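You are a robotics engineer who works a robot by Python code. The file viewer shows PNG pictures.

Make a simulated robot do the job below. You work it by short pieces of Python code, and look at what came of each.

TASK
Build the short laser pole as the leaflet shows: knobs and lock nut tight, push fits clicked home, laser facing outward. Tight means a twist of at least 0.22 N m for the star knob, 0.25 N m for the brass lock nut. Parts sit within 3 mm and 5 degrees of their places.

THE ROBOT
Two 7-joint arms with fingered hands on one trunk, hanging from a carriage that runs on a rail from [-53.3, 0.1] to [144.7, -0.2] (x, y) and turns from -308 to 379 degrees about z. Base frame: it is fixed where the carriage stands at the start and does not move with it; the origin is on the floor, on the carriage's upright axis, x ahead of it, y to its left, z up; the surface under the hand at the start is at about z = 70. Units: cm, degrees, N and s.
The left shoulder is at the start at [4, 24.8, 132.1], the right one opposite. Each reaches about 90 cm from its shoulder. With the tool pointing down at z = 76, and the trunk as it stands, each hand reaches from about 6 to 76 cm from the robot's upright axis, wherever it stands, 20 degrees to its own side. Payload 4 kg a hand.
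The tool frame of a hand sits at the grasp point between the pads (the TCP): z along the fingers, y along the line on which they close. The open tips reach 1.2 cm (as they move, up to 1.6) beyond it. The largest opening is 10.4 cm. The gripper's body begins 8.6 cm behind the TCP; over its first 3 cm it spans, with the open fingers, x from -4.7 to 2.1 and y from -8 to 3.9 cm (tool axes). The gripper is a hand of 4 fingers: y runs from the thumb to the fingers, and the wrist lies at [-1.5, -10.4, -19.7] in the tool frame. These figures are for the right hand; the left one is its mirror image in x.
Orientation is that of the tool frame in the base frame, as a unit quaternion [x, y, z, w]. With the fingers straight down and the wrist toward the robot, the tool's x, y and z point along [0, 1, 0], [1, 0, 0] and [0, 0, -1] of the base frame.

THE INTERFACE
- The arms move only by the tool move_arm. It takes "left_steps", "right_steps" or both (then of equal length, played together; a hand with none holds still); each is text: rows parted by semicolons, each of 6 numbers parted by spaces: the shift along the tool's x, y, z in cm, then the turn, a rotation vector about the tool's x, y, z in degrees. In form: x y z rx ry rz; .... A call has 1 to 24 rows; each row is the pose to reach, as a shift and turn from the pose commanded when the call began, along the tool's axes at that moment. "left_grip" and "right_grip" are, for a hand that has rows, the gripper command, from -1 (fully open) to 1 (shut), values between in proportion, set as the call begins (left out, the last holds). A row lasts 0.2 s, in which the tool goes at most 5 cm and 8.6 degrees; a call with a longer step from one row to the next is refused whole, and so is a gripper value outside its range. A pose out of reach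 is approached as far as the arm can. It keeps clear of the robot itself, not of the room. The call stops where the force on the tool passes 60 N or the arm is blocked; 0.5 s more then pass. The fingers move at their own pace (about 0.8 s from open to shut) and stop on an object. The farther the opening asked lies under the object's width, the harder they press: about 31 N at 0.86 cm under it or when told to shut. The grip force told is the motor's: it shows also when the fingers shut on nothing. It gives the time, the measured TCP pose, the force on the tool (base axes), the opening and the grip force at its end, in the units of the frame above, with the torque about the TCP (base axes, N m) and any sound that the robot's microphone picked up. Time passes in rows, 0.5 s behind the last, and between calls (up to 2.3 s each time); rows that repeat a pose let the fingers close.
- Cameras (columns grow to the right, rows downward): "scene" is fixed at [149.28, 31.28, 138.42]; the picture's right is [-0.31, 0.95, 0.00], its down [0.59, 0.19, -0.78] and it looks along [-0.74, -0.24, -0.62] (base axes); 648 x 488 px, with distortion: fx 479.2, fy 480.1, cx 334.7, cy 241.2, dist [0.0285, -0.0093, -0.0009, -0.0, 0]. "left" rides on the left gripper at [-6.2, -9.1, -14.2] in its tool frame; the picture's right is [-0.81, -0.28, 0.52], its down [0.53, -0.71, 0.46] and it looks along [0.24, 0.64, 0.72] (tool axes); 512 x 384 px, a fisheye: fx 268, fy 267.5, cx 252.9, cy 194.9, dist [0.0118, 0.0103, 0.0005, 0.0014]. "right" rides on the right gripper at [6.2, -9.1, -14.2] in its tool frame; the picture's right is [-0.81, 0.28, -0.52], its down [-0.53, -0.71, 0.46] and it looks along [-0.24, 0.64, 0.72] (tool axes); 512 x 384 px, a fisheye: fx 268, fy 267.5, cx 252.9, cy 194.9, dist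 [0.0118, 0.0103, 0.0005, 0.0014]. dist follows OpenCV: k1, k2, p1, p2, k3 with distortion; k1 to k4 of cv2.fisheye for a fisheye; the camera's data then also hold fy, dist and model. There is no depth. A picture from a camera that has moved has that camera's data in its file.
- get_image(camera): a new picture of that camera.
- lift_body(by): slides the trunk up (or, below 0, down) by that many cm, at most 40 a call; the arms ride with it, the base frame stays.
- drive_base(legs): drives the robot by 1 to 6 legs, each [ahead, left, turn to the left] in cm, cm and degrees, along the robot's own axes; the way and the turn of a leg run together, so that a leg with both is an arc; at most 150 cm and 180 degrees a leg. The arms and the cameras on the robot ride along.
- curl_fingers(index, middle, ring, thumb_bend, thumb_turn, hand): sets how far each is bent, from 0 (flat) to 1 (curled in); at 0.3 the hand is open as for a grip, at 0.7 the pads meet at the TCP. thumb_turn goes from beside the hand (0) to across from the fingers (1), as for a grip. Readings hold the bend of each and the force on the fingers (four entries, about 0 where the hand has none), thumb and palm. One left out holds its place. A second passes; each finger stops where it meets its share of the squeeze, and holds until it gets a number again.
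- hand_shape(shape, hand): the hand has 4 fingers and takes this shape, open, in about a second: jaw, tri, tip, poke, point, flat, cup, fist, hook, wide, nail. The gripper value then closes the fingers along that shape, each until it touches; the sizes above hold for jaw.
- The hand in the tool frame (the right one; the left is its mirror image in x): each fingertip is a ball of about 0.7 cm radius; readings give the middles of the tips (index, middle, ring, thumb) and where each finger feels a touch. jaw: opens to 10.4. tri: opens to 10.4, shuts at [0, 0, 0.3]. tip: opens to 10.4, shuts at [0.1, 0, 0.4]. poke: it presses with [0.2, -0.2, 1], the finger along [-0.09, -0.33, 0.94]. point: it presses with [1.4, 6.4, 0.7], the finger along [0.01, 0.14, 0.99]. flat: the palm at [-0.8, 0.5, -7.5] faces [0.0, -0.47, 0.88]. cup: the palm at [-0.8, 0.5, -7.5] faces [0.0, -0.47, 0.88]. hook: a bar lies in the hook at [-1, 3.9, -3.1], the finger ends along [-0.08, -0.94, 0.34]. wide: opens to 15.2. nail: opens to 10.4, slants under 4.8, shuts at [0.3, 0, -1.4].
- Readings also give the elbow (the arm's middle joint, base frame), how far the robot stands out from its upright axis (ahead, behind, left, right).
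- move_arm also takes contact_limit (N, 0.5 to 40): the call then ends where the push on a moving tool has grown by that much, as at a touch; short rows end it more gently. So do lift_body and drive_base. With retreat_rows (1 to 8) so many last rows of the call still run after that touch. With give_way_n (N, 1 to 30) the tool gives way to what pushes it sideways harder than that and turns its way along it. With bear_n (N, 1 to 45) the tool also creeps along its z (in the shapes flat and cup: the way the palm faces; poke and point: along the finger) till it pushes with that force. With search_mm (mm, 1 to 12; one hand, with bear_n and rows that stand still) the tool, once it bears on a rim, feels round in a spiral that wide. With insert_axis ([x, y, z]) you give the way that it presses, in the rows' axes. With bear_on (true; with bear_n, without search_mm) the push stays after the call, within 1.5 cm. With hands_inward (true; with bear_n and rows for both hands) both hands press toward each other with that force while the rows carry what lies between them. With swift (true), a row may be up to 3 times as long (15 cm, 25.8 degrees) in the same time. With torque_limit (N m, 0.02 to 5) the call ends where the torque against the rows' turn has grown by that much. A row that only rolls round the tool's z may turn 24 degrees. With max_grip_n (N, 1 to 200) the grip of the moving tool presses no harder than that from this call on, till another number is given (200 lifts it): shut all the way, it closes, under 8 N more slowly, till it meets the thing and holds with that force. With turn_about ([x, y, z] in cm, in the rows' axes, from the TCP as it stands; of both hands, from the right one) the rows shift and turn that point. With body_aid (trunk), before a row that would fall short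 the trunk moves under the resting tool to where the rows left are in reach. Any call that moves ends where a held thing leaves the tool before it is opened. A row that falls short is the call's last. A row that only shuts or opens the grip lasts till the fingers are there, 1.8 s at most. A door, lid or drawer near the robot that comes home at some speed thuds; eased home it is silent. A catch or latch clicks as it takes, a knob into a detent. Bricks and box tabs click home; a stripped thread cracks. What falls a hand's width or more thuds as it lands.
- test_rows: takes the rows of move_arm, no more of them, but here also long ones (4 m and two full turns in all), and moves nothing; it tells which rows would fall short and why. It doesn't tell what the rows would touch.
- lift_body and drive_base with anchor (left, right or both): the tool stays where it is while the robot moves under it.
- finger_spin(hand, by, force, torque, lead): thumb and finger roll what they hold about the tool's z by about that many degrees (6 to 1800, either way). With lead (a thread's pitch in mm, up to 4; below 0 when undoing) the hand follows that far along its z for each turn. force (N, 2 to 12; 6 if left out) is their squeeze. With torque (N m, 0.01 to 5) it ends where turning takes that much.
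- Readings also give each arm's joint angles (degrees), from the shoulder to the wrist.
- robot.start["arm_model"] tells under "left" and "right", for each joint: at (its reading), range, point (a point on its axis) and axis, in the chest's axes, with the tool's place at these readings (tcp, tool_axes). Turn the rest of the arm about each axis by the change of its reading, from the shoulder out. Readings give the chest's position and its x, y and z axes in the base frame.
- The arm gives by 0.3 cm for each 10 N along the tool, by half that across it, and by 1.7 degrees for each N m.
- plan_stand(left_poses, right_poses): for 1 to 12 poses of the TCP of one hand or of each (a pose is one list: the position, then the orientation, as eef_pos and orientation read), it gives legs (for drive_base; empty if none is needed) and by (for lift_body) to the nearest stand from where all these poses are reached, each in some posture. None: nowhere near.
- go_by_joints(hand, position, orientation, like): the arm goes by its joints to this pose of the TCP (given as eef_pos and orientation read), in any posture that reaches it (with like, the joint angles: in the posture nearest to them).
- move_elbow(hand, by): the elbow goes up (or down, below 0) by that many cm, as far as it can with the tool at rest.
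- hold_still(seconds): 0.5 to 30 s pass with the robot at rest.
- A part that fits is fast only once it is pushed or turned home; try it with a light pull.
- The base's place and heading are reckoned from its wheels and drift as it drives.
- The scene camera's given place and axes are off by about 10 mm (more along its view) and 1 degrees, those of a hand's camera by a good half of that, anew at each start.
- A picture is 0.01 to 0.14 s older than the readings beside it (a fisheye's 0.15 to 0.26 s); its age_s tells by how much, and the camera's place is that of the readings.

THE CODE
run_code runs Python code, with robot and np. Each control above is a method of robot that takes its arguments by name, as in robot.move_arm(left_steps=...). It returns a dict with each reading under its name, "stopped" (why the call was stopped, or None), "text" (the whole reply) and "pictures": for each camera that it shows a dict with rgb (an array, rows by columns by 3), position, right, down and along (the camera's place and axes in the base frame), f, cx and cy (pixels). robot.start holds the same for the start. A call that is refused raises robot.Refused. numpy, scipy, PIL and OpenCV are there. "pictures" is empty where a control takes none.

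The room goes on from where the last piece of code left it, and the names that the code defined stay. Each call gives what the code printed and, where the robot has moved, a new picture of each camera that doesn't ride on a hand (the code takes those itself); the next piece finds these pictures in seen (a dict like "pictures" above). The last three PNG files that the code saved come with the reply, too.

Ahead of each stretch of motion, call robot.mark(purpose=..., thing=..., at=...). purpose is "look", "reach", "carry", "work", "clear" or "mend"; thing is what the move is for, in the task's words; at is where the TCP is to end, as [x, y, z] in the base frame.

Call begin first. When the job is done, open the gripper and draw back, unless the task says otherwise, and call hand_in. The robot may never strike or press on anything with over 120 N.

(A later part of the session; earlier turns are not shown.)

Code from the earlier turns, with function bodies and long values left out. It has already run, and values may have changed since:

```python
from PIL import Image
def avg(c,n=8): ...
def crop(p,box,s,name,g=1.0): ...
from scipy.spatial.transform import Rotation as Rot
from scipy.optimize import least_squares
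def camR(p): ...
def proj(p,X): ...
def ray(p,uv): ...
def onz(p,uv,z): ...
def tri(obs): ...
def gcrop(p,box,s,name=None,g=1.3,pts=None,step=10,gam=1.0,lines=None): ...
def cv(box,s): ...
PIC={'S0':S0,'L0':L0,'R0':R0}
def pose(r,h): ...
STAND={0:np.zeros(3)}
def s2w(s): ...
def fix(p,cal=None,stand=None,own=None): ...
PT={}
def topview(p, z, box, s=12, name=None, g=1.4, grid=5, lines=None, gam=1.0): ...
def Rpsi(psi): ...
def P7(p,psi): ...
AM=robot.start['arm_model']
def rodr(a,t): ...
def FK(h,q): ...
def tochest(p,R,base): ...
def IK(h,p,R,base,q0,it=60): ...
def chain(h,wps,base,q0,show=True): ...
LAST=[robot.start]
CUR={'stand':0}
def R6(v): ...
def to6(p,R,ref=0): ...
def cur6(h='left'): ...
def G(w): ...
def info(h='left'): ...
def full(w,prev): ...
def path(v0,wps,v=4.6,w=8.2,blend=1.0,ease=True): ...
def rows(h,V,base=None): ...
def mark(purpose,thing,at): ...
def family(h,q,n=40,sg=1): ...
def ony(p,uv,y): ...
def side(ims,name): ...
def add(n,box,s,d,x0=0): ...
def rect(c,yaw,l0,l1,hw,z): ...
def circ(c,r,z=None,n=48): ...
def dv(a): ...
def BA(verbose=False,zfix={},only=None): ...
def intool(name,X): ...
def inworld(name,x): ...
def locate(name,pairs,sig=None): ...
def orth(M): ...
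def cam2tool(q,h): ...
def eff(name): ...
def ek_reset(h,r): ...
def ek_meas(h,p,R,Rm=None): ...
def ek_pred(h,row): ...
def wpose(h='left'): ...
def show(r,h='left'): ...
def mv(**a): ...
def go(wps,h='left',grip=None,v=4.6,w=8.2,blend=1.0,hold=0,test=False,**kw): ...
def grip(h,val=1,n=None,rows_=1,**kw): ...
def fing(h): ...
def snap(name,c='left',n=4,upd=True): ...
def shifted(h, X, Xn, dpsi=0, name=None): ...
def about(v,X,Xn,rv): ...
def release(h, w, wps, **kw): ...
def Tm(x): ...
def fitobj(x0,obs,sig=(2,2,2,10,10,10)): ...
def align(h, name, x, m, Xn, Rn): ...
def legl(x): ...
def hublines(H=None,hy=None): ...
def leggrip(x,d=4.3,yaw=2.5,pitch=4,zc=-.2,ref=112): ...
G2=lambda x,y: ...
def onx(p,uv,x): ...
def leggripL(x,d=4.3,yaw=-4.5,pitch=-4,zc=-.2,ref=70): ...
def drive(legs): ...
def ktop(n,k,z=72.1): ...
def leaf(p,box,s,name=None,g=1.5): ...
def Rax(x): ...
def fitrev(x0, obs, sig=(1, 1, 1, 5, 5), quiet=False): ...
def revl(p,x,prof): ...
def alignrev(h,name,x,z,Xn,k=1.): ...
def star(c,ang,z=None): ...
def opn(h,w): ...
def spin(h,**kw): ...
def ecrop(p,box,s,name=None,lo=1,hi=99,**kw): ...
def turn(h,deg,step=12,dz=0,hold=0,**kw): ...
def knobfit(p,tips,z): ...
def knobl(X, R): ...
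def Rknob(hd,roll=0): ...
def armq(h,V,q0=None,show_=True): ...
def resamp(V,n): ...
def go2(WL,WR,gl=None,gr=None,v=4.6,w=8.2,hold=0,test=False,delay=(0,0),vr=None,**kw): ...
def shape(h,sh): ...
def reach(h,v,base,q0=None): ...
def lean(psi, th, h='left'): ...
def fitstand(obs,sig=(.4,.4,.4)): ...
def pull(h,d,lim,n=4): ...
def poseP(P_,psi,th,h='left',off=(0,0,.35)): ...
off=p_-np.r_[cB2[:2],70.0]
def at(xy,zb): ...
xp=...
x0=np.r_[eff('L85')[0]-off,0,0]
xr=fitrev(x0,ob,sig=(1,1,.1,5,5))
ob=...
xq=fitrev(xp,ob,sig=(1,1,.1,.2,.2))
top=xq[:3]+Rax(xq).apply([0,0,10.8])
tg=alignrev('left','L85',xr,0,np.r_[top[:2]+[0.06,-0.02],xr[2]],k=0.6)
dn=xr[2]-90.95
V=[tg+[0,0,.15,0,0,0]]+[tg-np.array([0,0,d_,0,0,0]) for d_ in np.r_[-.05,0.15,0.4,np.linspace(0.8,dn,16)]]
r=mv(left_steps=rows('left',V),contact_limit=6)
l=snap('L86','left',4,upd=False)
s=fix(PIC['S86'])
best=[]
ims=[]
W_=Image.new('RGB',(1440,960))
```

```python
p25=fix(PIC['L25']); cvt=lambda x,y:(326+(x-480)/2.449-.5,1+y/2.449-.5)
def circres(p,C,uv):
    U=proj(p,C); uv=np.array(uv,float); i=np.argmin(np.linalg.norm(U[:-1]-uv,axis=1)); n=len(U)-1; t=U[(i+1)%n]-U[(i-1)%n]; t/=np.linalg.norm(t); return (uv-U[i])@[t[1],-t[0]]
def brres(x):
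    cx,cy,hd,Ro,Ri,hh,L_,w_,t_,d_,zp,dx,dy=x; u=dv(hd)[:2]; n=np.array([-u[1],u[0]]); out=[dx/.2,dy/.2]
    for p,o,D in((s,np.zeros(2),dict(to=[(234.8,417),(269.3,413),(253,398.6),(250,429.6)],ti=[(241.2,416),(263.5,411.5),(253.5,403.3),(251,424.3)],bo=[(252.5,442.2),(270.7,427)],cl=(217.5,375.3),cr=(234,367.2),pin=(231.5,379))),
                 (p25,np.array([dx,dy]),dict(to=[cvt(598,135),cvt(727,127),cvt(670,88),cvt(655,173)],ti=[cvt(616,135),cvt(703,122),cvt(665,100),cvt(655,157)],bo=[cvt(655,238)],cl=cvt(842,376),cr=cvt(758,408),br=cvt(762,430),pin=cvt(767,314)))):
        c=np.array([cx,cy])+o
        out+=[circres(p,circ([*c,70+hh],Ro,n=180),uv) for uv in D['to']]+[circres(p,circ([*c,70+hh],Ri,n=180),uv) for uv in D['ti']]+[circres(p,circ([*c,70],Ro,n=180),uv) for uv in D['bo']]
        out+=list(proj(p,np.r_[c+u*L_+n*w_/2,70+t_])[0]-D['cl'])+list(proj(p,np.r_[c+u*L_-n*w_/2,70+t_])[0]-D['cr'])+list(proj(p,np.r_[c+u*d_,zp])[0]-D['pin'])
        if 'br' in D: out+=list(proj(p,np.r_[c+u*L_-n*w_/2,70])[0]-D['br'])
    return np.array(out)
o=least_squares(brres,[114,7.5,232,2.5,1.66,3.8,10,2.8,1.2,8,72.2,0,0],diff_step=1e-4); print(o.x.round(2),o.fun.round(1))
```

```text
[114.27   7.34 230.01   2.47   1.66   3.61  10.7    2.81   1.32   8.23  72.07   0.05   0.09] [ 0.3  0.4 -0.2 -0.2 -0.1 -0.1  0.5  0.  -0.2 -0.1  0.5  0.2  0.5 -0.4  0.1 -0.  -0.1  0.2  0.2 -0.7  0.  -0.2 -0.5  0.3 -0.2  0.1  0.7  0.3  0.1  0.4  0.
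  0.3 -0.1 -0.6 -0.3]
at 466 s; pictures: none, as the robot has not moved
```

```python
BR=np.array([114.27,7.34,70.0]); PO=np.array([61.5,17.1])
print(LAST[0]['right_joint angles'],LAST[0]['right_elbow'],LAST[0]['chest position'])
def armq(h,V,q0=None,base=None,every=3):
    r=LAST[0]; base=base or [r['chest position'][0],r['robot x, y, heading'][2],r['chest position'][2]]
    q=np.array(q0 if q0 is not None else r[h+'_joint angles'],float)
    for i,v in enumerate(V):
        q,err,el=IK(h,v[:3],R6(v),base,q,25)
        if (i%every==0 or i==len(V)-1 or err>.5): print(v.round(0),'q',q.round(0),'err %.1f'%err,'el',el.round(0))
    return q
pR=lambda P_,psi,th:poseP(P_,psi,th,'right')
WR=[pR(BR+[0,0,8],230,33),pR(BR+[0,0,2.5],230,33),pR(BR+[0,0,12],230,33),pR([75,17,106],185,33),pR(np.r_[PO,105.5],174,33),pR(np.r_[PO,95],174,33)]
for dz in (0,-5):
    print(dz); armq('right',path(cur6('right'),WR),base=[49.91,88.4,142.66+dz],every=4)
go(WR,'right',test=True);
```

```text
[-62.2, 107.3, -37.4, 118.6, -39.1, -59.1, 172.8] [106.7, 10.64, 144.18] [50.06, -0.06, 142.6]
0
[104.  12.  91.  59.  -1.  -0.] q [-36. 101. -58. 117. -44. -52. 165.] err 0.0 el [107.   6. 145.]
[106.  11.  88.  91.  -5.  -5.] q [-14.  98. -78. 106. -73. -36. 158.] err 0.0 el [107.   3. 144.]
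[108.  10.  86. 122.  -8. -10.] q [ -26.   96.  -62.   95. -117.  -24.  171.] err 1.7 el [107.   4. 143.]
[108.  10.  86. 130.  -9. -11.] q [ -63.  100.  -30.   92. -121.  -27.  171.] err 2.5 el [107.   7. 142.]
[109.  10.  85. 138. -10. -12.] q [ -65.  103.  -23.   90. -127.  -27.  171.] err 11.0 el [107.   9. 143.]
[109.  10.  84. 146. -11. -13.] q [ -65.  106.  -17.   87. -134.  -28.  171.] err 22.2 el [106.  11. 143.]
[110.   9.  84. 154. -12. -14.] q [ -65.  111.  -17.   87. -136.  -29.  171.] err 27.0 el [106.  14. 145.]
[110.   9.  83. 162. -13. -15.] q [ -65.  117.  -21.   87. -138.  -31.  171.] err 26.7 el [105.  16. 146.]
[111.   9.  83. 170. -14. -17.] q [ -65.  121.  -21.   87. -141.  -32.  171.] err 30.2 el [104.  18. 147.]
[111.   9.  82. 178. -15. -18.] q [ -65.  125.  -22.   86. -145.  -33.  171.] err 33.3 el [102.  20. 148.]
[112.   9.  81. 186. -16. -19.] q [ -65.  129.  -23.   86. -148.  -33.  171.] err 36.2 el [101.  22. 148.]
[112.   8.  81. 194. -17. -20.] q [ -65.  133.  -23.   85. -152.  -34.  171.] err 38.9 el [100.  23. 149.]
[112.   8.  80. 202. -18. -21.] q [ -65.  137.  -24.   85. -156.  -34.  171.] err 41.4 el [ 99.  24. 150.]
[113.   8.  80. 210. -19. -22.] q [ -65.  140.  -25.   85. -161.  -34.  171.] err 43.9 el [ 97.  26. 150.]
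[113.   8.  79. 218. -20. -24.] q [ -65.  144.  -26.   85. -163.  -35.  171.] err 46.3 el [ 96.  27. 151.]
[114.   8.  78. 226. -21. -25.] q [ -65.  146.  -27.   84. -163.  -36.  171.] err 49.4 el [ 95.  28. 151.]
[114.   7.  76. 230. -21. -25.] q [ -65.  146.  -26.   82. -163.  -36.  171.] err 53.8 el [ 95.  28. 151.]
[114.   8.  80. 230. -21. -25.] q [ -65.  146.  -28.   84. -163.  -38.  171.] err 46.9 el [ 95.  28. 151.]
[111.   8.  84. 227. -22. -24.] q [ -65.  146.  -28.   88. -163.  -39.  171.] err 40.1 el [ 95.  28. 151.]
[108.   9.  86. 222. -23. -22.] q [ -65.  146.  -27.   92. -163.  -40.  171.] err 34.5 el [ 95.  28. 151.]
[104.  10.  89. 218. -24. -19.] q [ -65.  146.  -26.   97. -163.  -40.  171.] err 29.5 el [ 95.  28. 151.]
[100.  11.  91. 214. -25. -17.] q [ -65.  146.  -25.  101. -159.  -41.  171.] err 25.1 el [ 95.  28. 151.]
[ 96.  12.  93. 209. -27. -15.] q [ -65.  146.  -24.  106. -154.  -42.  171.] err 21.1 el [ 95.  28. 151.]
[ 92.  13.  96. 205. -28. -13.] q [ -65.  146.  -24.  111. -149.  -42.  171.] err 17.6 el [ 95.  28. 151.]
[ 89.  14.  98. 201. -29. -11.] q [ -65.  146.  -22.  116. -143.  -43.  171.] err 14.8 el [ 95.  28. 151.]
[ 85.  15. 100. 196. -30.  -9.] q [ -65.  146.  -21.  122. -138.  -43.  171.] err 13.4 el [ 95.  28. 151.]
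[ 81.  16. 103. 192. -31.  -6.] q [ -63.  146.  -19.  127. -133.  -43.  171.] err 14.5 el [ 95.  28. 152.]
[ 77.  17. 105. 188. -32.  -4.] q [ -56.  146.  -16.  132. -129.  -43.  171.] err 17.4 el [ 94.  26. 155.]
[ 73.  17. 106. 183. -33.  -2.] q [ -52.  146.  -11.  135. -124.  -40.  171.] err 20.0 el [ 94.  26. 157.]
[ 68.  17. 106. 180. -33.   0.] q [ -52.  146.   -5.  138. -117.  -35.  171.] err 21.0 el [ 94.  26. 157.]
[ 64.  17. 105. 176. -33.   2.] q [ -55.  146.    3.  138. -110.  -28.  171.] err 20.8 el [ 94.  27. 156.]
[ 62.  17. 102. 174. -33.   3.] q [ -65.  146.    8.  132. -107.  -24.  171.] err 18.0 el [ 93.  29. 151.]
[ 62.  17.  97. 174. -33.   3.] q [ -65.  146.    9.  127. -107.  -23.  171.] err 24.8 el [ 93.  29. 151.]
[ 62.  17.  95. 174. -33.   3.] q [ -65.  146.    9.  125. -106.  -23.  171.] err 27.8 el [ 93.  29. 151.]
-5
[104.  12.  91.  59.  -1.  -0.] q [-28. 111. -69. 125. -45. -53. 168.] err 0.0 el [106.   7. 145.]
[106.  11.  88.  91.  -5.  -5.] q [ -5. 107. -87. 114. -74. -36. 159.] err 0.0 el [107.   3. 144.]
[108.  10.  86. 122.  -8. -10.] q [ -29.  106.  -63.  103. -110.  -29.  171.] err 0.5 el [107.   7. 143.]
[108.  10.  86. 130.  -9. -11.] q [ -50.  110.  -47.  100. -112.  -32.  171.] err 0.7 el [106.  11. 142.]
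[109.  10.  85. 138. -10. -12.] q [ -65.  115.  -38.   97. -113.  -36.  171.] err 0.6 el [105.  14. 141.]
[109.  10.  84. 146. -11. -13.] q [ -65.  116.  -35.   95. -121.  -34.  171.] err 5.2 el [105.  15. 141.]
[110.   9.  84. 154. -12. -14.] q [ -65.  118.  -32.   93. -129.  -34.  171.] err 10.5 el [105.  16. 141.]
[110.   9.  83. 162. -13. -15.] q [ -65.  121.  -30.   92. -134.  -34.  171.] err 15.6 el [104.  18. 142.]
[111.   9.  83. 170. -14. -17.] q [ -65.  124.  -29.   91. -139.  -34.  171.] err 20.0 el [103.  19. 142.]
[111.   9.  82. 178. -15. -18.] q [ -65.  128.  -28.   90. -143.  -35.  171.] err 23.8 el [102.  21. 143.]
[112.   9.  81. 186. -16. -19.] q [ -65.  131.  -28.   89. -148.  -35.  171.] err 27.2 el [101.  22. 144.]
[112.   8.  81. 194. -17. -20.] q [ -65.  135.  -28.   88. -152.  -36.  171.] err 30.3 el [ 99.  24. 144.]
[112.   8.  80. 202. -18. -21.] q [ -65.  138.  -28.   88. -157.  -36.  171.] err 33.2 el [ 98.  25. 145.]
[113.   8.  80. 210. -19. -22.] q [ -65.  141.  -29.   88. -161.  -36.  171.] err 35.9 el [ 97.  26. 146.]
[113.   8.  79. 218. -20. -24.] q [ -65.  145.  -29.   87. -163.  -37.  171.] err 38.6 el [ 95.  27. 146.]
[114.   8.  78. 226. -21. -25.] q [ -65.  146.  -30.   86. -163.  -38.  171.] err 41.8 el [ 95.  27. 146.]
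[114.   7.  76. 230. -21. -25.] q [ -65.  146.  -29.   84. -163.  -38.  171.] err 46.4 el [ 95.  28. 146.]
[114.   8.  80. 230. -21. -25.] q [ -65.  146.  -31.   87. -163.  -40.  171.] err 39.4 el [ 95.  27. 146.]
[111.   8.  84. 227. -22. -24.] q [ -65.  146.  -31.   91. -163.  -41.  171.] err 32.3 el [ 95.  27. 146.]
[108.   9.  86. 222. -23. -22.] q [ -65.  146.  -30.   96. -163.  -41.  171.] err 26.5 el [ 95.  27. 146.]
[104.  10.  89. 218. -24. -19.] q [ -65.  146.  -29.  101. -163.  -42.  171.] err 21.2 el [ 95.  28. 146.]
[100.  11.  91. 214. -25. -17.] q [ -65.  146.  -28.  106. -159.  -42.  171.] err 16.8 el [ 95.  28. 146.]
[ 96.  12.  93. 209. -27. -15.] q [ -65.  146.  -28.  112. -154.  -44.  171.] err 13.5 el [ 95.  28. 146.]
[ 92.  13.  96. 205. -28. -13.] q [ -65.  146.  -27.  117. -149.  -45.  171.] err 12.7 el [ 95.  28. 146.]
[ 89.  14.  98. 201. -29. -11.] q [ -65.  146.  -27.  123. -143.  -46.  171.] err 14.8 el [ 95.  28. 146.]
[ 85.  15. 100. 196. -30.  -9.] q [ -58.  146.  -25.  129. -139.  -46.  171.] err 16.8 el [ 95.  26. 149.]
[ 81.  16. 103. 192. -31.  -6.] q [ -51.  146.  -23.  134. -136.  -47.  171.] err 19.7 el [ 95.  25. 152.]
[ 77.  17. 105. 188. -32.  -4.] q [ -43.  146.  -20.  138. -132.  -47.  171.] err 23.5 el [ 94.  23. 155.]
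[ 73.  17. 106. 183. -33.  -2.] q [ -37.  146.  -15.  142. -127.  -45.  171.] err 26.8 el [ 94.  21. 157.]
[ 68.  17. 106. 180. -33.   0.] q [ -36.  146.   -8.  143. -120.  -39.  171.] err 28.3 el [ 94.  21. 157.]
[ 64.  17. 105. 176. -33.   2.] q [ -39.  146.    0.  143. -112.  -32.  171.] err 29.0 el [ 94.  22. 157.]
[ 62.  17. 102. 174. -33.   3.] q [ -52.  146.    7.  140. -107.  -26.  171.] err 22.1 el [ 93.  26. 152.]
[ 62.  17.  97. 174. -33.   3.] q [ -64.  146.    8.  133. -107.  -24.  171.] err 18.2 el [ 93.  29. 147.]
[ 62.  17.  95. 174. -33.   3.] q [ -65.  146.    8.  130. -107.  -23.  171.] err 20.4 el [ 93.  29. 146.]
40 rows: right hand would fall short: row 7, 8, 9, 10, 11, 12, 13, 14, 15, 16, 17, 18, 19, 20, 21, 22, 23, 24 (row 7: joint 1, 7 at its end (1 is at the shoulder); short by 0.9 cm and 8.0 degrees; another posture of the arm reaches the last pose; with body_aid the robot looks for a place from which the rows are in reach)
at 466 s; pictures: scene
```

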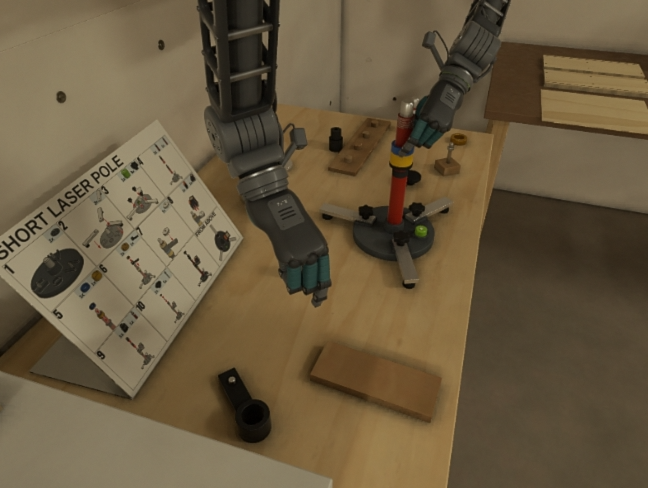

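```python
def family(h,v,base,n=24):
    """all postures for a pose, by elbow swivel; returns list of (q,margin,elbow)"""
    rng=np.random.default_rng(0); out=[]
    m=AM[h]
    for i in range(n):
        q0=m['lo']+(m['hi']-m['lo'])*(0.15+0.7*rng.random(7))
        pc,Rc=tochest(np.array(v[:3],float),R6(np.array(v,float)),base); Rc=Rc.as_matrix(); q=q0
        for k in range(60):
            t,Rt,pts,ax=FK(h,q); e=np.r_[pc-t,20*Rot.from_matrix(Rc@Rt.T).as_rotvec()]
            if np.linalg.norm(e)<.05: break
            J=np.r_[np.cross(ax,t-pts).T,20*ax.T]; dq=J.T@np.linalg.solve(J@J.T+1.0*np.eye(6),e); dq*=min(1,.4/np.abs(dq).max()); q=np.clip(q+np.degrees(dq),m['lo']+1,m['hi']-1)
        if np.linalg.norm(e)<.1:
            el=Rot.from_euler('z',base[1],degrees=True).apply(pts[3])+[base[0],0,base[2]]
            out.append((q.round(0),round(float(np.minimum(q-m['lo'],m['hi']-q).min())),el.round(0)))
    return sorted(out,key=lambda a:a[2][2])
base=[50.06,88.4,142.6]
for nm,v in dict(now=cur6('right'),a_pick=pR(BR+[0,0,2.5],-40,33),a_hov=pR(np.r_[PO,105.5],-96,33),b_pick=[111.4,3.9,71.3,-40,0,0],b_hov=[57,17.6,103.5,-96,0,0]).items():
    print(nm)
    F_=family('right',v,base,30)
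    for f_ in F_[::max(1,len(F_)//7)]: print('   ',*f_)
for W_ in ([pR(BR+[0,0,8],-40,33),pR(BR+[0,0,2.5],-40,33),pR(BR+[0,0,12],-40,33),pR([75,20,106],-80,33),pR(np.r_[PO,105.5],-96,33)],
           [[111.4,3.9,78,-40,0,0],[111.4,3.9,71.3,-40,0,0],[111.4,3.9,80,-40,0,0],[75,20,105,-80,0,0]]):
    go(W_,'right',test=True)
```

```text
now
    [ -23.  -22.   70.  119. -142.   62.  137.] 1 [ 65.  -8. 113.]
    [  32.  -18.  118.  119. -163.   85.   94.] 1 [ 68.  19. 115.]
    [ 33. -17. 120. 119.  16. -85. -88.] 6 [ 68.  20. 115.]
    [-36. -16.  58. 119.  40. -53. -30.] 7 [ 68. -14. 116.]
    [ -42.  -12.   53.  119. -139.   49.  156.] 11 [ 70. -17. 118.]
    [-58.   3.  40. 119.  37. -36.  -1.] 8 [ 78. -23. 124.]
    [ -63.    9.   37.  119. -146.   32. -171.] 1 [ 81. -24. 126.]
    [  40.  102. -125.  119.  139.   45.  -28.] 22 [107.  -2. 145.]
a_pick
    [  5. -13.  95.  70.  -7.  -9.  49.] 10 [ 71.   6. 110.]
    [-20.  -6.  55.  70. 130.  24. -49.] 17 [ 74.  -6. 111.]
    [ 12. -12. 105.  70.  20.  -9.  14.] 11 [ 71.   9. 111.]
    [  26.   -5.  128.   70. -132.   18.  142.] 18 [ 75.  16. 112.]
    [ 28.  -3. 133.  70.  49. -21. -45.] 14 [ 76.  17. 113.]
    [ 31.  -0. 137.  70.  50. -23. -50.] 10 [ 77.  18. 114.]
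    [ 35.   5. 146.  70.  49. -28. -59.] 1 [ 80.  19. 115.]
    [-36.  16.  18.  70. -39. -42. 165.] 7 [ 84. -13. 116.]
    [  35.   50. -146.   70.   21.  -54. -112.] 1 [ 99.  13. 123.]
    [ -23.   55.  -49.   70.   -8.  -58. -151.] 21 [100.  -4. 123.]
a_hov
    [ 48.  23. -88. 116. -87. 114. 118.] 1 [ 86.  26. 122.]
    [  48.   23.  -88.  116.   93. -114.  -62.] 1 [ 86.  26. 122.]
    [  48.   23.  -88.  116.   93. -114.  -62.] 1 [ 86.  26. 122.]
    [ 48.  23. -88. 116. -87. 114. 118.] 1 [ 86.  26. 122.]
    [  50.   23.  -91.  116.   95. -112.  -62.] 3 [ 86.  27. 123.]
    [  98.    4. -132.  116.  -51.   69.  101.] 15 [ 76.  36. 145.]
b_pick
    [-25.   7.  38.  71. -19. -59. 105.] 30 [ 81.  -8. 113.]
    [ 33.   0. 130.  71. -60. -19.  38.] 17 [ 78.  19. 114.]
    [ 37.   3. 136.  71. -59. -15.  31.] 11 [ 79.  21. 115.]
    [ 37.   3. 136.  71. -59. -15.  31.] 11 [ 80.  21. 115.]
    [ 38.   5. 138.  71. -58. -13.  27.] 9 [ 80.  21. 116.]
    [ 39.   6. 140.  71. -57. -12.  23.] 7 [ 81.  21. 116.]
    [ -33.   46.  -15.   71. -163.   60.  -33.] 1 [ 97.  -8. 121.]
    [ -33.   46.  -15.   71. -163.   60.  -33.] 1 [ 97.  -8. 121.]
    [ -32.   49.  -21.   71. -160.   59.  -29.] 4 [ 98.  -6. 122.]
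    [ -18.   60.  -50.   71. -149.   54.  -15.] 15 [102.  -1. 125.]
    [ -6.  63. -70.  71.  36. -50. 171.] 1 [103.   2. 125.]
    [  33.   60. -129.   71.   49.  -39. -171.] 1 [102.  11. 126.]
b_hov
    [  19.   27.  -60.  126. -109.  114.   89.] 1 [ 88.  14. 115.]
    [  20.   28.  -61.  126.   71. -113.  -91.] 2 [ 88.  14. 115.]
    [  19.   27.  -60.  126.   71. -114.  -91.] 1 [ 88.  14. 115.]
    [  19.   27.  -60.  126. -109.  114.   89.] 1 [ 88.  14. 115.]
    [  19.   27.  -60.  126. -109.  114.   89.] 1 [ 88.  14. 115.]
    [  26.   31.  -67.  126. -104.  107.   91.] 8 [ 89.  17. 117.]
    [ 50.  35. -89. 126.  88. -88. -86.] 18 [ 92.  25. 124.]
    [ 54.  35. -92. 126. -91.  86.  94.] 18 [ 92.  26. 126.]
    [  88.   25. -124.  126.  -71.   57.   89.] 18 [ 87.  33. 140.]
    [  95.   20. -130.  126.  -64.   50.   86.] 17 [ 85.  34. 144.]
29 rows: right hand would fall short: row 19, 20, 21, 22, 23, 24 (row 19: the arm would meet the robot's body; short by 2.5 cm and 2.0 degrees; another posture of the arm reaches the last pose; with body_aid the robot looks for a place from which the rows are in reach)
25 rows: right hand would fall short: row 19, 20, 21, 22, 23, 24 (row 19: joint 6, 7 at its end (1 is at the shoulder); short by 1.6 cm and 1.0 degrees; another posture of the arm reaches the last pose; with body_aid the robot looks for a place from which the rows are in reach)
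at 466 s; pictures: scene
```

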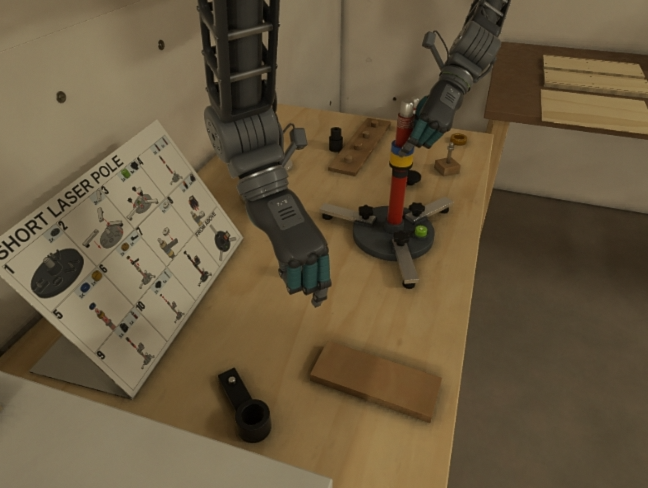

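```python
def sim(h,V,q,base,verbose=False):
    worst=0; mm=999
    for v in V:
        q,err,el=IK(h,v[:3],R6(v),base,q,20); mg=np.minimum(q-AM[h]['lo'],AM[h]['hi']-q).min(); worst=max(worst,err); mm=min(mm,mg)
    print('   ',V[-1].round(0),'q',q.round(0),'worst %.1f mg %.0f'%(worst,mm),'el',el.round(0)); return q
cR=cur6('right')
for X_ in (66,74):
  for pp in (230,200):
    print('X',X_,'psi',pp)
    q=np.array(LAST[0]['right_joint angles'],float)
    for xx in np.linspace(50,X_,10): q,err,el=IK('right',cR[:3],R6(cR),[xx,88.4,142.6],q,20)
    print('   after drive',q.round(0),el.round(0)); b_=[X_,88.4,142.6]; prev=cR
    for w_ in [pR(BR+[0,0,8],pp,33),pR(BR+[0,0,2.5],pp,33),pR([75,17,106],pp-45,33),pR(np.r_[PO,105.5],pp-56,33),pR(np.r_[PO,95],pp-56,33)]:
        q=sim('right',path(prev,[w_]),q,b_); prev=w_
```

```text
X 66 psi 230
   after drive [-15.  85. -75. 133. -32. -73. 139.] [123.   2. 137.]
    [114.   7.  78. 230. -21. -25.] q [   9.   61.  -70.   78.   78.  -77. -115.] worst 0.0 mg 12 el [118.   7. 125.]
    [114.   7.  73. 230. -21. -25.] q [  11.   50.  -72.   62.   78.  -75. -122.] worst 0.0 mg 39 el [114.   8. 120.]
    [ 75.  17. 106. 185. -33.  -3.] q [ 26.  53. -63. 130.  91. -72. -25.] worst 0.0 mg 14 el [115.  13. 124.]
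    [ 62.  17. 106. 174. -33.   3.] q [ 29.  33. -71. 124.  73. -66.  -2.] worst 0.0 mg 15 el [107.  18. 118.]
    [ 62.  17.  95. 174. -33.   3.] q [ 23.  31. -74. 110.  72. -58. -16.] worst 0.0 mg 22 el [106.  15. 116.]
X 66 psi 200
   after drive [-15.  85. -75. 133. -32. -73. 139.] [123.   2. 137.]
    [114.   8.  78. 200. -31. -11.] q [ 10.  63. -71.  67. -75.  71.  66.] worst 0.1 mg 12 el [119.   7. 126.]
    [114.   8.  73. 200. -31. -11.] q [ 12.  50. -72.  48. -75.  72.  58.] worst 0.0 mg 43 el [114.   8. 120.]
    [ 75.  17. 106. 155. -30.  14.] q [  14.   68.  -59.  140. -100.   46.  171.] worst 1.7 mg 1 el [120.   8. 129.]
    [ 62.  17. 106. 144. -27.  19.] q [ -29.    5.  -31.  137. -149.   86.  167.] worst 2.8 mg 1 el [ 92. -10. 113.]
    [ 62.  17.  95. 144. -27.  19.] q [ -31.    4.  -27.  121. -145.   73.  154.] worst 0.0 mg 8 el [ 92. -11. 113.]
X 74 psi 230
   after drive [-20.  71. -71. 135. -33. -83. 128.] [129.  -1. 130.]
    [114.   7.  78. 230. -21. -25.] q [  18.   57.  -84.   85.   80.  -74. -103.] worst 0.0 mg 10 el [125.   9. 124.]
    [114.   7.  73. 230. -21. -25.] q [  16.   48.  -83.   70.   80.  -72. -109.] worst 0.0 mg 42 el [121.  10. 120.]
    [ 75.  17. 106. 185. -33.  -3.] q [ 32.  39. -70. 125.  84. -72. -15.] worst 0.0 mg 19 el [117.  18. 120.]
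    [ 62.  17. 106. 174. -33.   3.] q [ 33.  19. -76. 115.  68. -65.   5.] worst 0.0 mg 20 el [107.  21. 117.]
    [ 62.  17.  95. 174. -33.   3.] q [ 27.  19. -79. 101.  68. -57.  -9.] worst 0.0 mg 31 el [107.  18. 115.]
X 74 psi 200
   after drive [-20.  71. -71. 135. -33. -83. 128.] [129.  -1. 130.]
    [114.   8.  78. 200. -31. -11.] q [  15.   62.  -80.   79.  104.  -64. -103.] worst 0.0 mg 10 el [126.   8. 125.]
    [114.   8.  73. 200. -31. -11.] q [  12.   51.  -76.   62.  103.  -66. -109.] worst 0.0 mg 49 el [123.   8. 121.]
    [ 75.  17. 106. 155. -30.  14.] q [ 16.  50. -62. 137.  63. -55.  10.] worst 0.0 mg 7 el [122.  10. 121.]
    [ 62.  17. 106. 144. -27.  19.] q [ 14.  25. -70. 128.  34. -62.  32.] worst 0.0 mg 7 el [110.  11. 113.]
    [ 62.  17.  95. 144. -27.  19.] q [ 11.  26. -73. 114.  35. -47.  23.] worst 0.0 mg 18 el [110.   9. 113.]
at 466 s; pictures: none, as the robot has not moved
```

```python
s=fix(PIC['S86']); NT=onz(s,np.array([(458.3,137)]),71.7); print(NT)
c0=cur6('left'); mark('clear','blue ring',c0[:3]+[0,5,4])
W=[np.r_[c0[:3]+[-1.0,7.5,2.5],c0[3:]],np.r_[48,29,92,lean(25,22)],np.r_[20,27,86,80,0,0],np.r_[NT[:2],76,95,0,0]]
t=go(W,'left',test=True)
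if 'every row' in t:
    r=opn('left',6.0)
    mark('reach','brass lock nut',[NT[0],NT[1],71.3])
    r=go(W,'left',hold=3,blend=.8,grip=G(6.4))
    l=snap('L87','left',4); s=snap('S87','scene',6); print(cur6('left'))
    profN=[(2.4,0),(2.4,1.7),(1.6,1.7),(1.6,0)]
    u,v=proj(l,NT)[0].round().astype(int)
    gcrop(l,(u-50,v-50,u+50,v+50),9,'b.png',g=1.3,step=5,lines=revl(l,np.r_[NT[:2],70,0,0],profN))
    gcrop(s,(380,95,430,185),10,'a.png',g=1.4,step=5)
    gcrop(l,(0,0,512,384),2,'c.png',g=1.2,step=50)
```

```text
[11.45 25.93 71.7 ]
16 rows: every row is in reach
t 467.0 stop: None | est [ 61.71  17.14  92.5    9.78 -30.85  -5.56] meas [ 61.74  17.15  92.48   9.86 -30.89  -5.55] F [-0.19, -0.36, 1.12] T [0.02, 0.0, 0.0] w 6.01 gf 0.2
t 470.9 stop: None | est [11.33 25.97 75.84 94.97 -0.02 -0.1 ] meas [11.09 26.   75.74 94.82  0.   -0.11] F [-0.21, 0.05, -0.23] T [0.0, 0.0, 0.04] w 6.34 gf 0.0
[11.29 26.03 75.81 94.91 -0.01 -0.1 ]
at 471 s; pictures: scene, b.png, a.png, c.png
```

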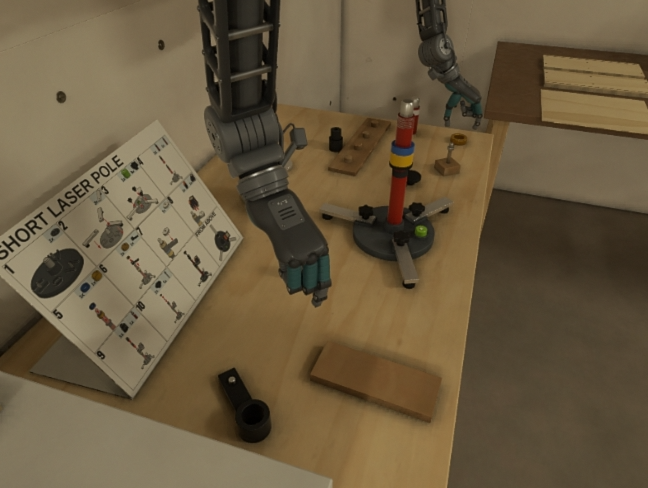

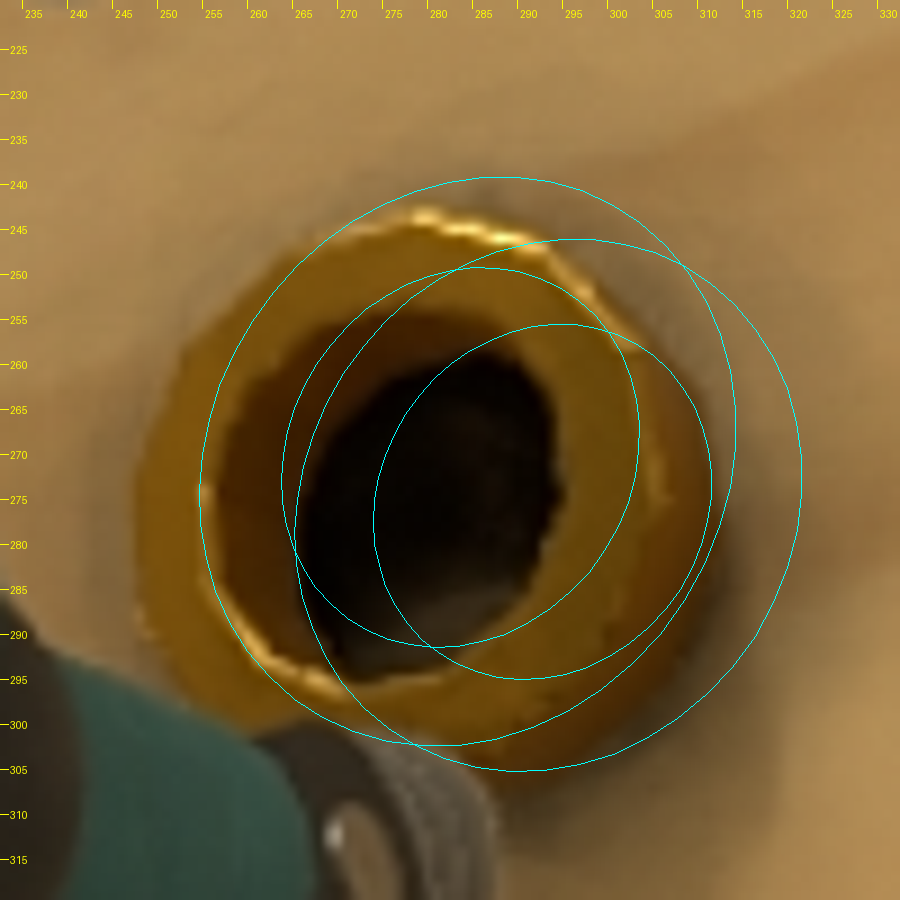

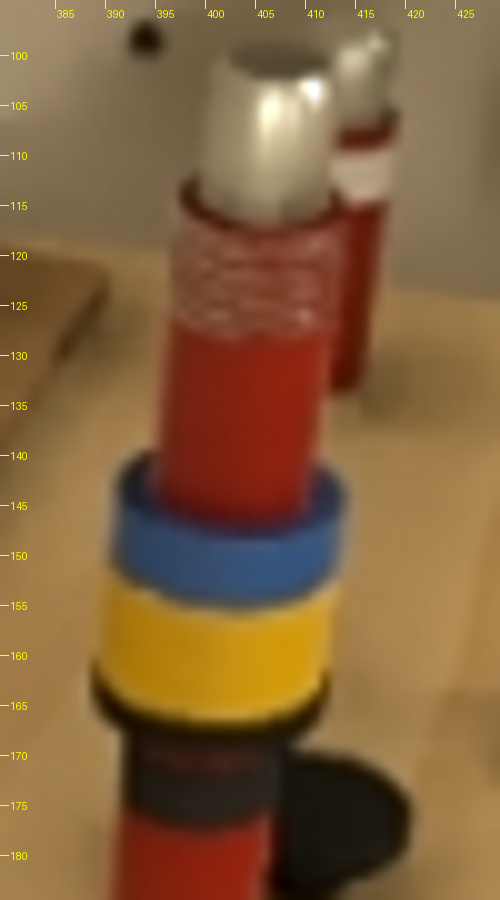

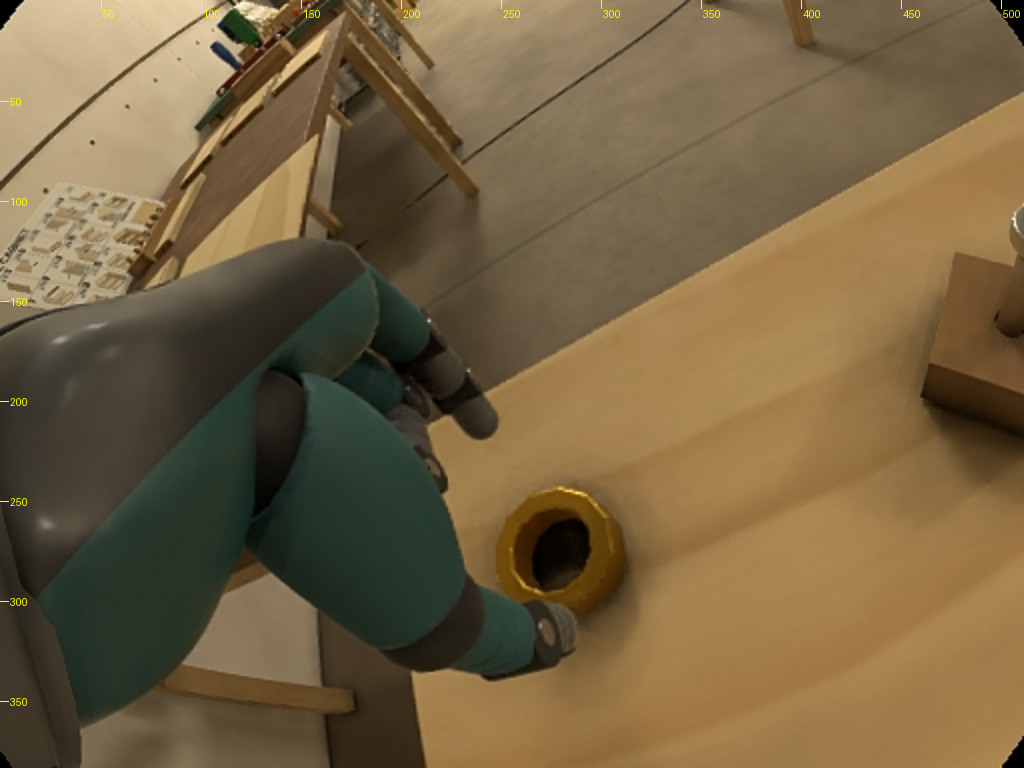

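```python
ob=[(l,('c',1.58,1.7),uv) for uv in[(255.7,275),(294.5,272),(277,253.7),(272,295.5),(262,260.5),(290,287)]]+[(l,('c',1.58,0),uv) for uv in[(265.5,280),(284,258.7),(272,264)]]+[(l,('c',2.3,1.7),uv) for uv in[(247.5,280),(287,245)]]+[(l,('c',2.3,0),(312,275))]
xn=fitrev(np.r_[NT[:2],70,0,0],ob,sig=(2,2,.05,.05,.05))
Vx=onz(l,np.array([(280,243),(293,247),(303,258),(306,274),(247.5,273),(253,258),(266,246.5),(249,289)]),71.65)-np.r_[xn[:2],0]
print(np.linalg.norm(Vx[:,:2],axis=1).round(2),(np.degrees(np.arctan2(Vx[:,1],Vx[:,0]))%30).round(0))
def onplane(p,uv,X,n):
    d=ray(p,np.array(uv,float))[0]; o=np.array(p['position']); return o+d*((X-o)@n)/(d@n)
for k,h,pts in(('S55','left',[((369.3,198.7),3.3),((357.5,204.5),3.4),((353,206),0.8),((379,205.7),0.85)]),('S64','right',[((401,228.7),-3.3),((413.7,234.2),-3.4),((386,230.7),-.85)])):
    p=fix(PIC[k]); r_=PIC[k]['r']; tp,R_=pose(r_,h); Rs,ts=s2w(STAND[3]); tp=Rs@tp+ts
    print(k,r_[h+'_fingertips'])
    for uv,xo in pts: print('  ',uv,R_.inv().apply(onplane(p,uv,tp+R_.apply([xo,0,0]),R_.apply([1,0,0]))-tp).round(1))
```

```text
fit [10.74 25.91 70.06  0.01  0.  ] sd [0.03 0.03 0.06 0.05 0.05] res px [-0.1 -0.3  0.4 -0.8 -0.1 -1.3 -0.9 -0.8 -1.6 -0.3 -0.6 -0.3]
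[2.44 2.41 2.42 2.45 2.43 2.48 2.46 2.41] [4. 6. 6. 7. 6. 6. 3. 8.]
S55 [[-0.02, 1.78, 0.4], [0.75, -0.29, -5.78], [2.56, -0.37, -6.61], [-0.06, -2.3, 0.43]]
   (369.3, 198.7) [ 3.3 -0.9 -5.1]
   (357.5, 204.5) [ 3.4  1.6 -3.5]
   (353, 206) [ 0.8  2.7 -1.2]
   (379, 205.7) [ 0.9 -3.1 -1.7]
S64 [[-0.07, 2.53, 0.37], [-0.74, -0.3, -5.18], [-2.48, -0.54, -6.02], [0.0, -2.63, 0.24]]
   (401, 228.7) [-3.3 -0.4 -4.3]
   (413.7, 234.2) [-3.4  2.3 -3.2]
   (386, 230.7) [-0.8 -3.2 -1.7]
at 471 s; pictures: none, as the robot has not moved
```

```python
NT=np.r_[xn[:2],70.0]
shape('left','tri')
tg=np.r_[NT[:2],71.42,95.5,0,0]
r=go([np.r_[NT[:2],73.6,95.5,0,0],tg],'left',grip=G(6.2),v=1.0,hold=2); fing('left')
l=snap('L88','left',4); c0=cur6('left'); print(c0)
profN=[(2.4,0),(2.4,1.7),(1.58,1.7),(1.58,0)]
gcrop(l,(200,195,310,305),8,'b.png',g=1.3,step=5,lines=revl(l,np.r_[NT,0,0],profN))
```

```text
t 471.8 stop: None | est [11.26 26.03 75.79 94.91 -0.01 -0.1 ] meas [11.13 26.01 75.75 94.82  0.   -0.11] F [-0.2, -1.0, 0.3] T [0.04, 0.0, 0.03] w 9.31 gf 0.1
t 474.1 stop: None | est [10.8  25.89 71.42 95.48 -0.02 -0.02] meas [10.99 25.79 71.45 95.28  0.    0.  ] F [0.16, -0.06, 0.21] T [-0.01, -0.01, 0.01] w 6.23 gf 0.1
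   tips [[-0.84, 3.83, 0.43], [0.94, 3.77, 0.42], [2.5, -0.71, -5.65], [0.06, -3.88, 0.32]] ff [0.0, 0.0, 0.0, 0.0, 0.0, 0.1] touch None
[10.8  25.91 71.44 95.45 -0.02 -0.02]
at 474 s; pictures: scene, b.png
```

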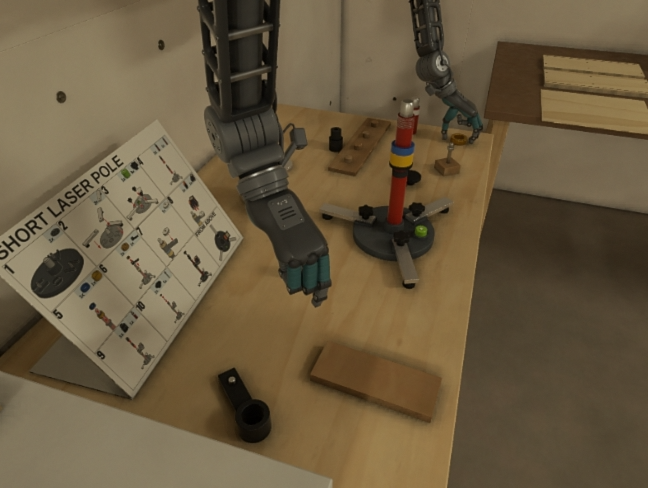

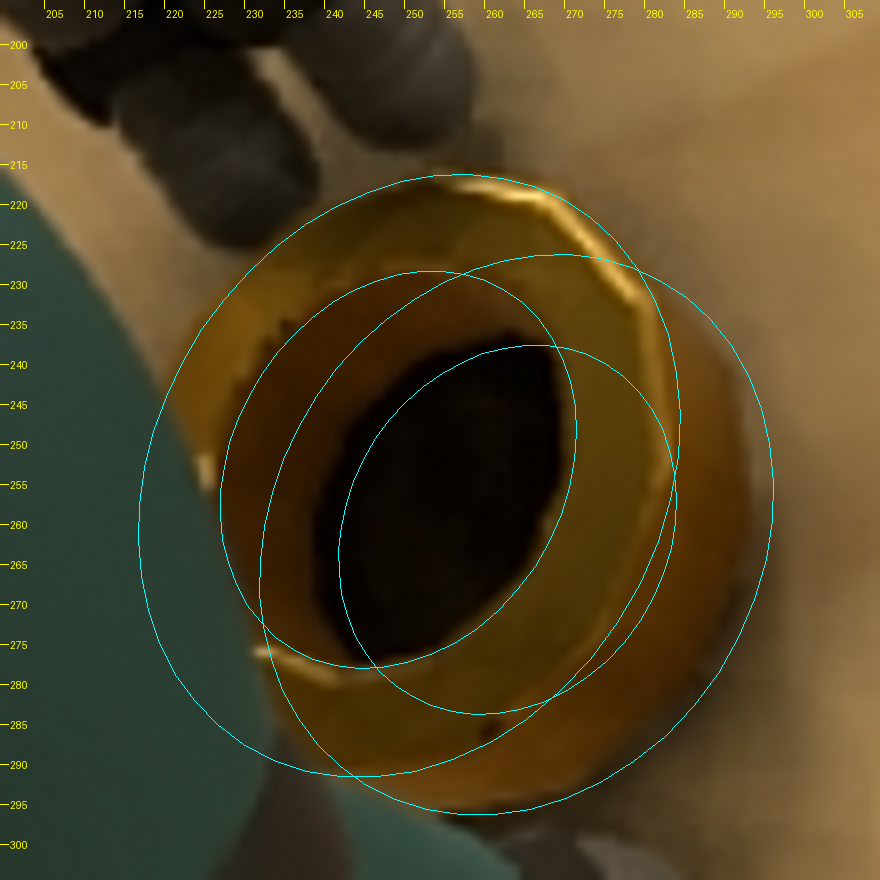

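```python
grip('left',1,14)
l=snap('L89','left',3); c0=cur6('left')
mark('carry','brass lock nut',[36,28,90])
r=go([np.r_[c0[:2],78,c0[3],0,0],[17,28,90,50,0,0]],'left'); fing('left')
if not r['stopped'] and r['left_grip_width']>3.5:
    mark('reach','bracket',[114.3,7.3,72.8])
    r=robot.drive_base(legs=[[0.5,-18,0]],anchor='right'); s_=max(STAND)+1; STAND[s_]=STAND[CUR['stand']].copy(); CUR['stand']=s_
    for h in('left','right'): ek_reset(h,r); show(r,h)
    print(r['robot x, y, heading'],r['chest position'],r['left_elbow'],r['right_elbow'],r['right_joint angles'])
    WR=[pR(BR+[0,0,8],230,33),pR(BR+[0,0,2.5],230,33),pR(BR+[0,0,12],230,33),pR([75,17,106],185,33),pR(np.r_[PO,105.5],174,33),pR(np.r_[PO,95],174,33)]
    go(WR,'right',test=True)
l=snap('L90','left',4); rr=snap('R90','right',4); s=snap('S90','scene',4)
gcrop(l,(0,0,512,384),2,'a.png',g=1.2,step=50); gcrop(rr,(0,0,512,384),2,'b.png',g=1.2,step=50)
```

```text
t 475.4 stop: None | est [10.84 25.89 71.44 95.44 -0.03 -0.03] meas [11.   25.76 71.44 95.28  0.    0.  ] F [-0.22, 0.22, 0.31] T [0.02, -0.02, -0.01] w 4.18 gf 13.7
   tips [[-0.91, 2.59, 0.38], [0.98, 2.79, 0.49], [2.53, -0.71, -5.77], [0.0, -2.98, 0.3]] ff [4.5, 5.3, 0.0, 0.0, 9.7, 0.0] touch [[-0.7, 2.26, 0.37], [0.82, 2.29, 0.37], None, [0.09, -2.43, 0.28]]
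t 477.5 stop: None | est [17.01 27.91 90.07 50.03  0.08  0.01] meas [17.03 27.69 90.29 50.23  0.04  0.11] F [-0.3, -0.6, -1.5] T [0.02, 0.0, -0.01] w 3.98 gf 13.9
   tips [[-0.91, 2.59, 0.38], [0.86, 2.74, 0.32], [2.5, -0.33, -6.56], [0.0, -2.98, 0.3]] ff [6.4, 6.6, 0.0, 0.1, 12.7, 0.0] touch [[-0.68, 2.12, 0.43], [0.82, 2.29, 0.36], None, [0.06, -2.54, 0.26]]
t 481.8 stop: None | est [35.09 27.54 90.13 50.63  0.18  0.18] meas [35.09 27.54 90.13 50.63  0.18  0.18] F [-0.3, -0.8, -1.0] T [0.02, -0.03, -0.01] w 4.03 gf 13.8
t 481.8 stop: None | est [103.7   11.91  91.12  54.62  -0.33   0.1 ] meas [103.7   11.91  91.12  54.62  -0.33   0.1 ] F [0.3, 0.9, 0.2] T [0.0, -0.02, 0.0] w 4.53 gf 0.0
[68.2, -0.09, 89.0] [68.04, -0.08, 142.68] [11.22, 6.98, 138.56] [123.65, -4.92, 135.07] [-58.6, 73.8, -28.7, 133.6, -35.2, -69.9, 127.3]
40 rows: every row is in reach
at 482 s; pictures: scene, a.png, b.png
```

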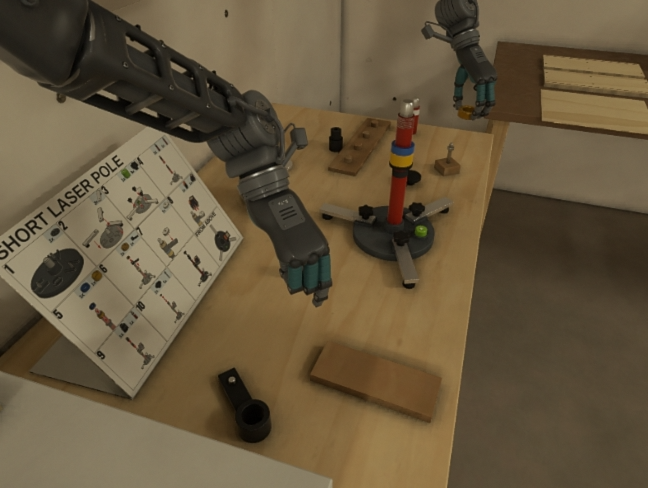

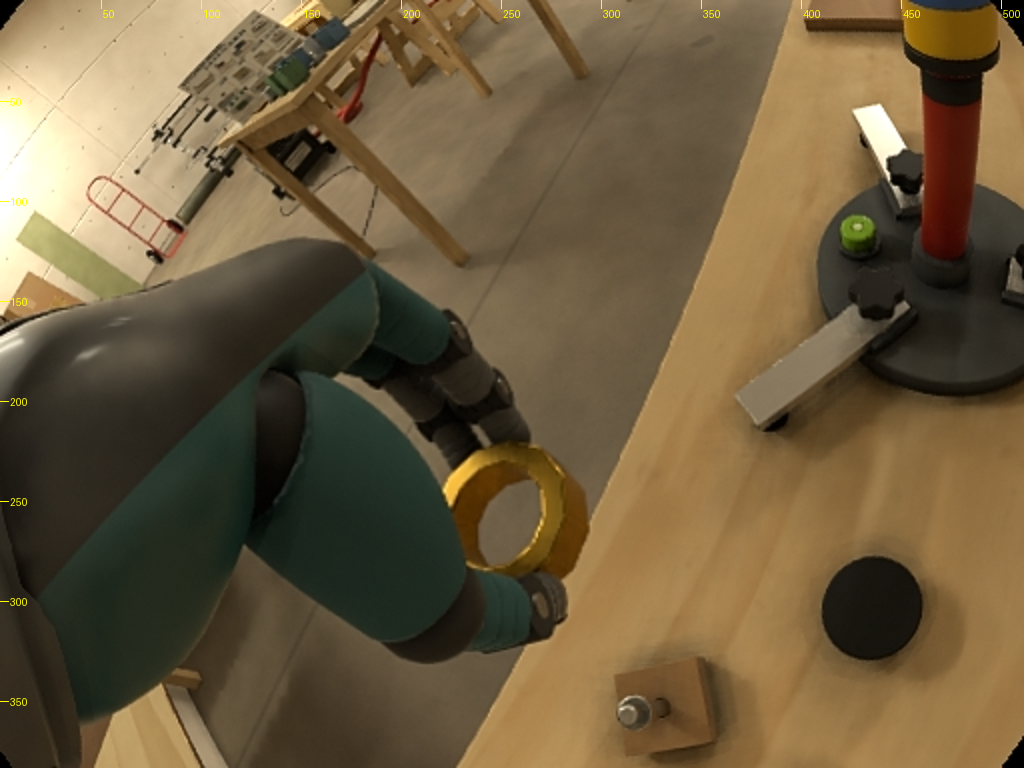

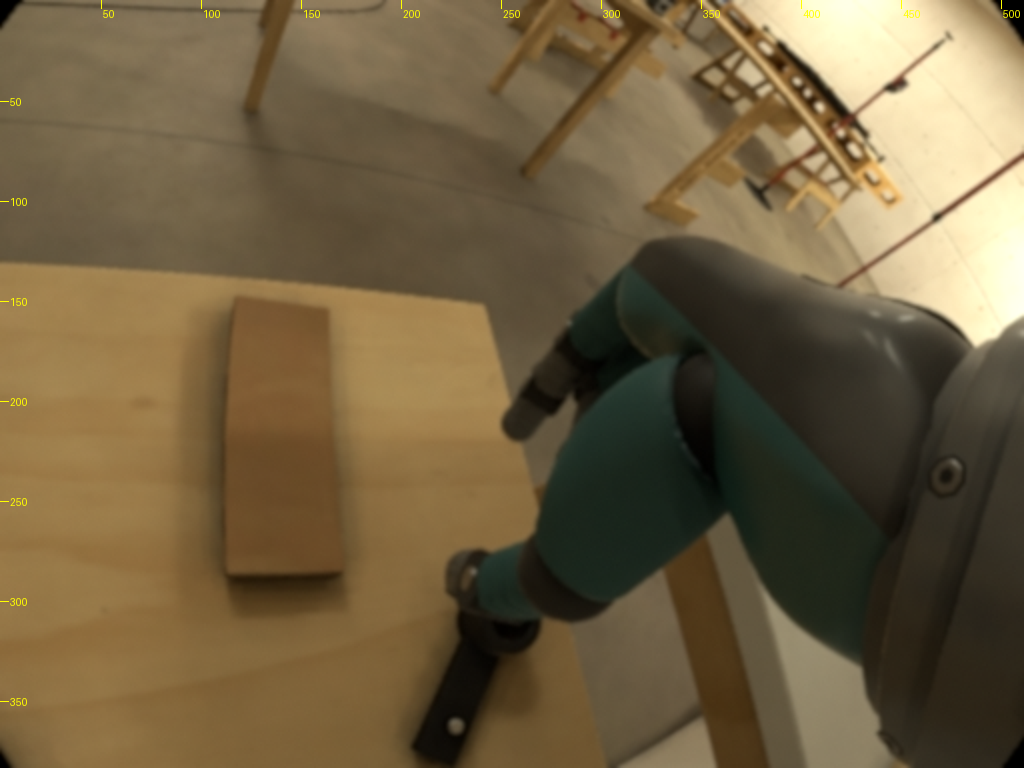

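```python
p74=fix(PIC['L74']); s=fix(PIC['S90'])
def tri2(obs):
    A_=np.zeros((3,3)); b_=np.zeros(3)
    for p,uv in obs:
        d=ray(p,np.array(uv,float))[0]; d=d/np.linalg.norm(d); M=np.eye(3)-np.outer(d,d); A_+=M; b_+=M@p['position']
    X=np.linalg.solve(A_,b_); return X,[np.linalg.norm(proj(p,X)[0]-uv).round(1) for p,uv in obs]
X_,e_=tri2([(s,(331,479.5)),(p74,(389,12.5))]); print(X_,e_)
print(onz(s,np.array([(0,372),(150,420)]),X_[2]))
ims=[gcrop(p74,(370,0,512,100),5,None,g=1.2)]
l=fix(PIC['L90']); rr=fix(PIC['R90'])
for p,X in((l,[62.04,23.2,73.65]),(l,PT['pad']),(l,PT['pin']),(rr,PT['brpin'])):
    u,v=proj(p,np.array(X))[0]; ui,vi=int(round(u)),int(round(v)); hw=30 if X is PT['pad'] else 15
    ims.append(gcrop(p,(ui-hw,vi-hw,ui+hw,vi+hw),160/hw,None,g=1.4,pts=[(u,v)],step=5 if hw==15 else 10)); print(u,v)
W_=Image.new('RGB',(1360,660)); W_.paste(ims[0],(0,0))
for i,im in enumerate(ims[1:]): W_.paste(im,(715+(i%2)*322,(i//2)*322))
W_.save('a.png')
```

```text
[124.85  22.86  85.34] [np.float64(0.3), np.float64(0.1)]
[[124.82 -21.55  85.34]
 [124.81   0.46  85.34]]
426.37787692972785 114.60281768553492
432.6741689356661 304.31986107440497
310.20496873260424 357.3949793241589
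228.79483963908163 360.4885494183057
at 482 s; pictures: a.png
```

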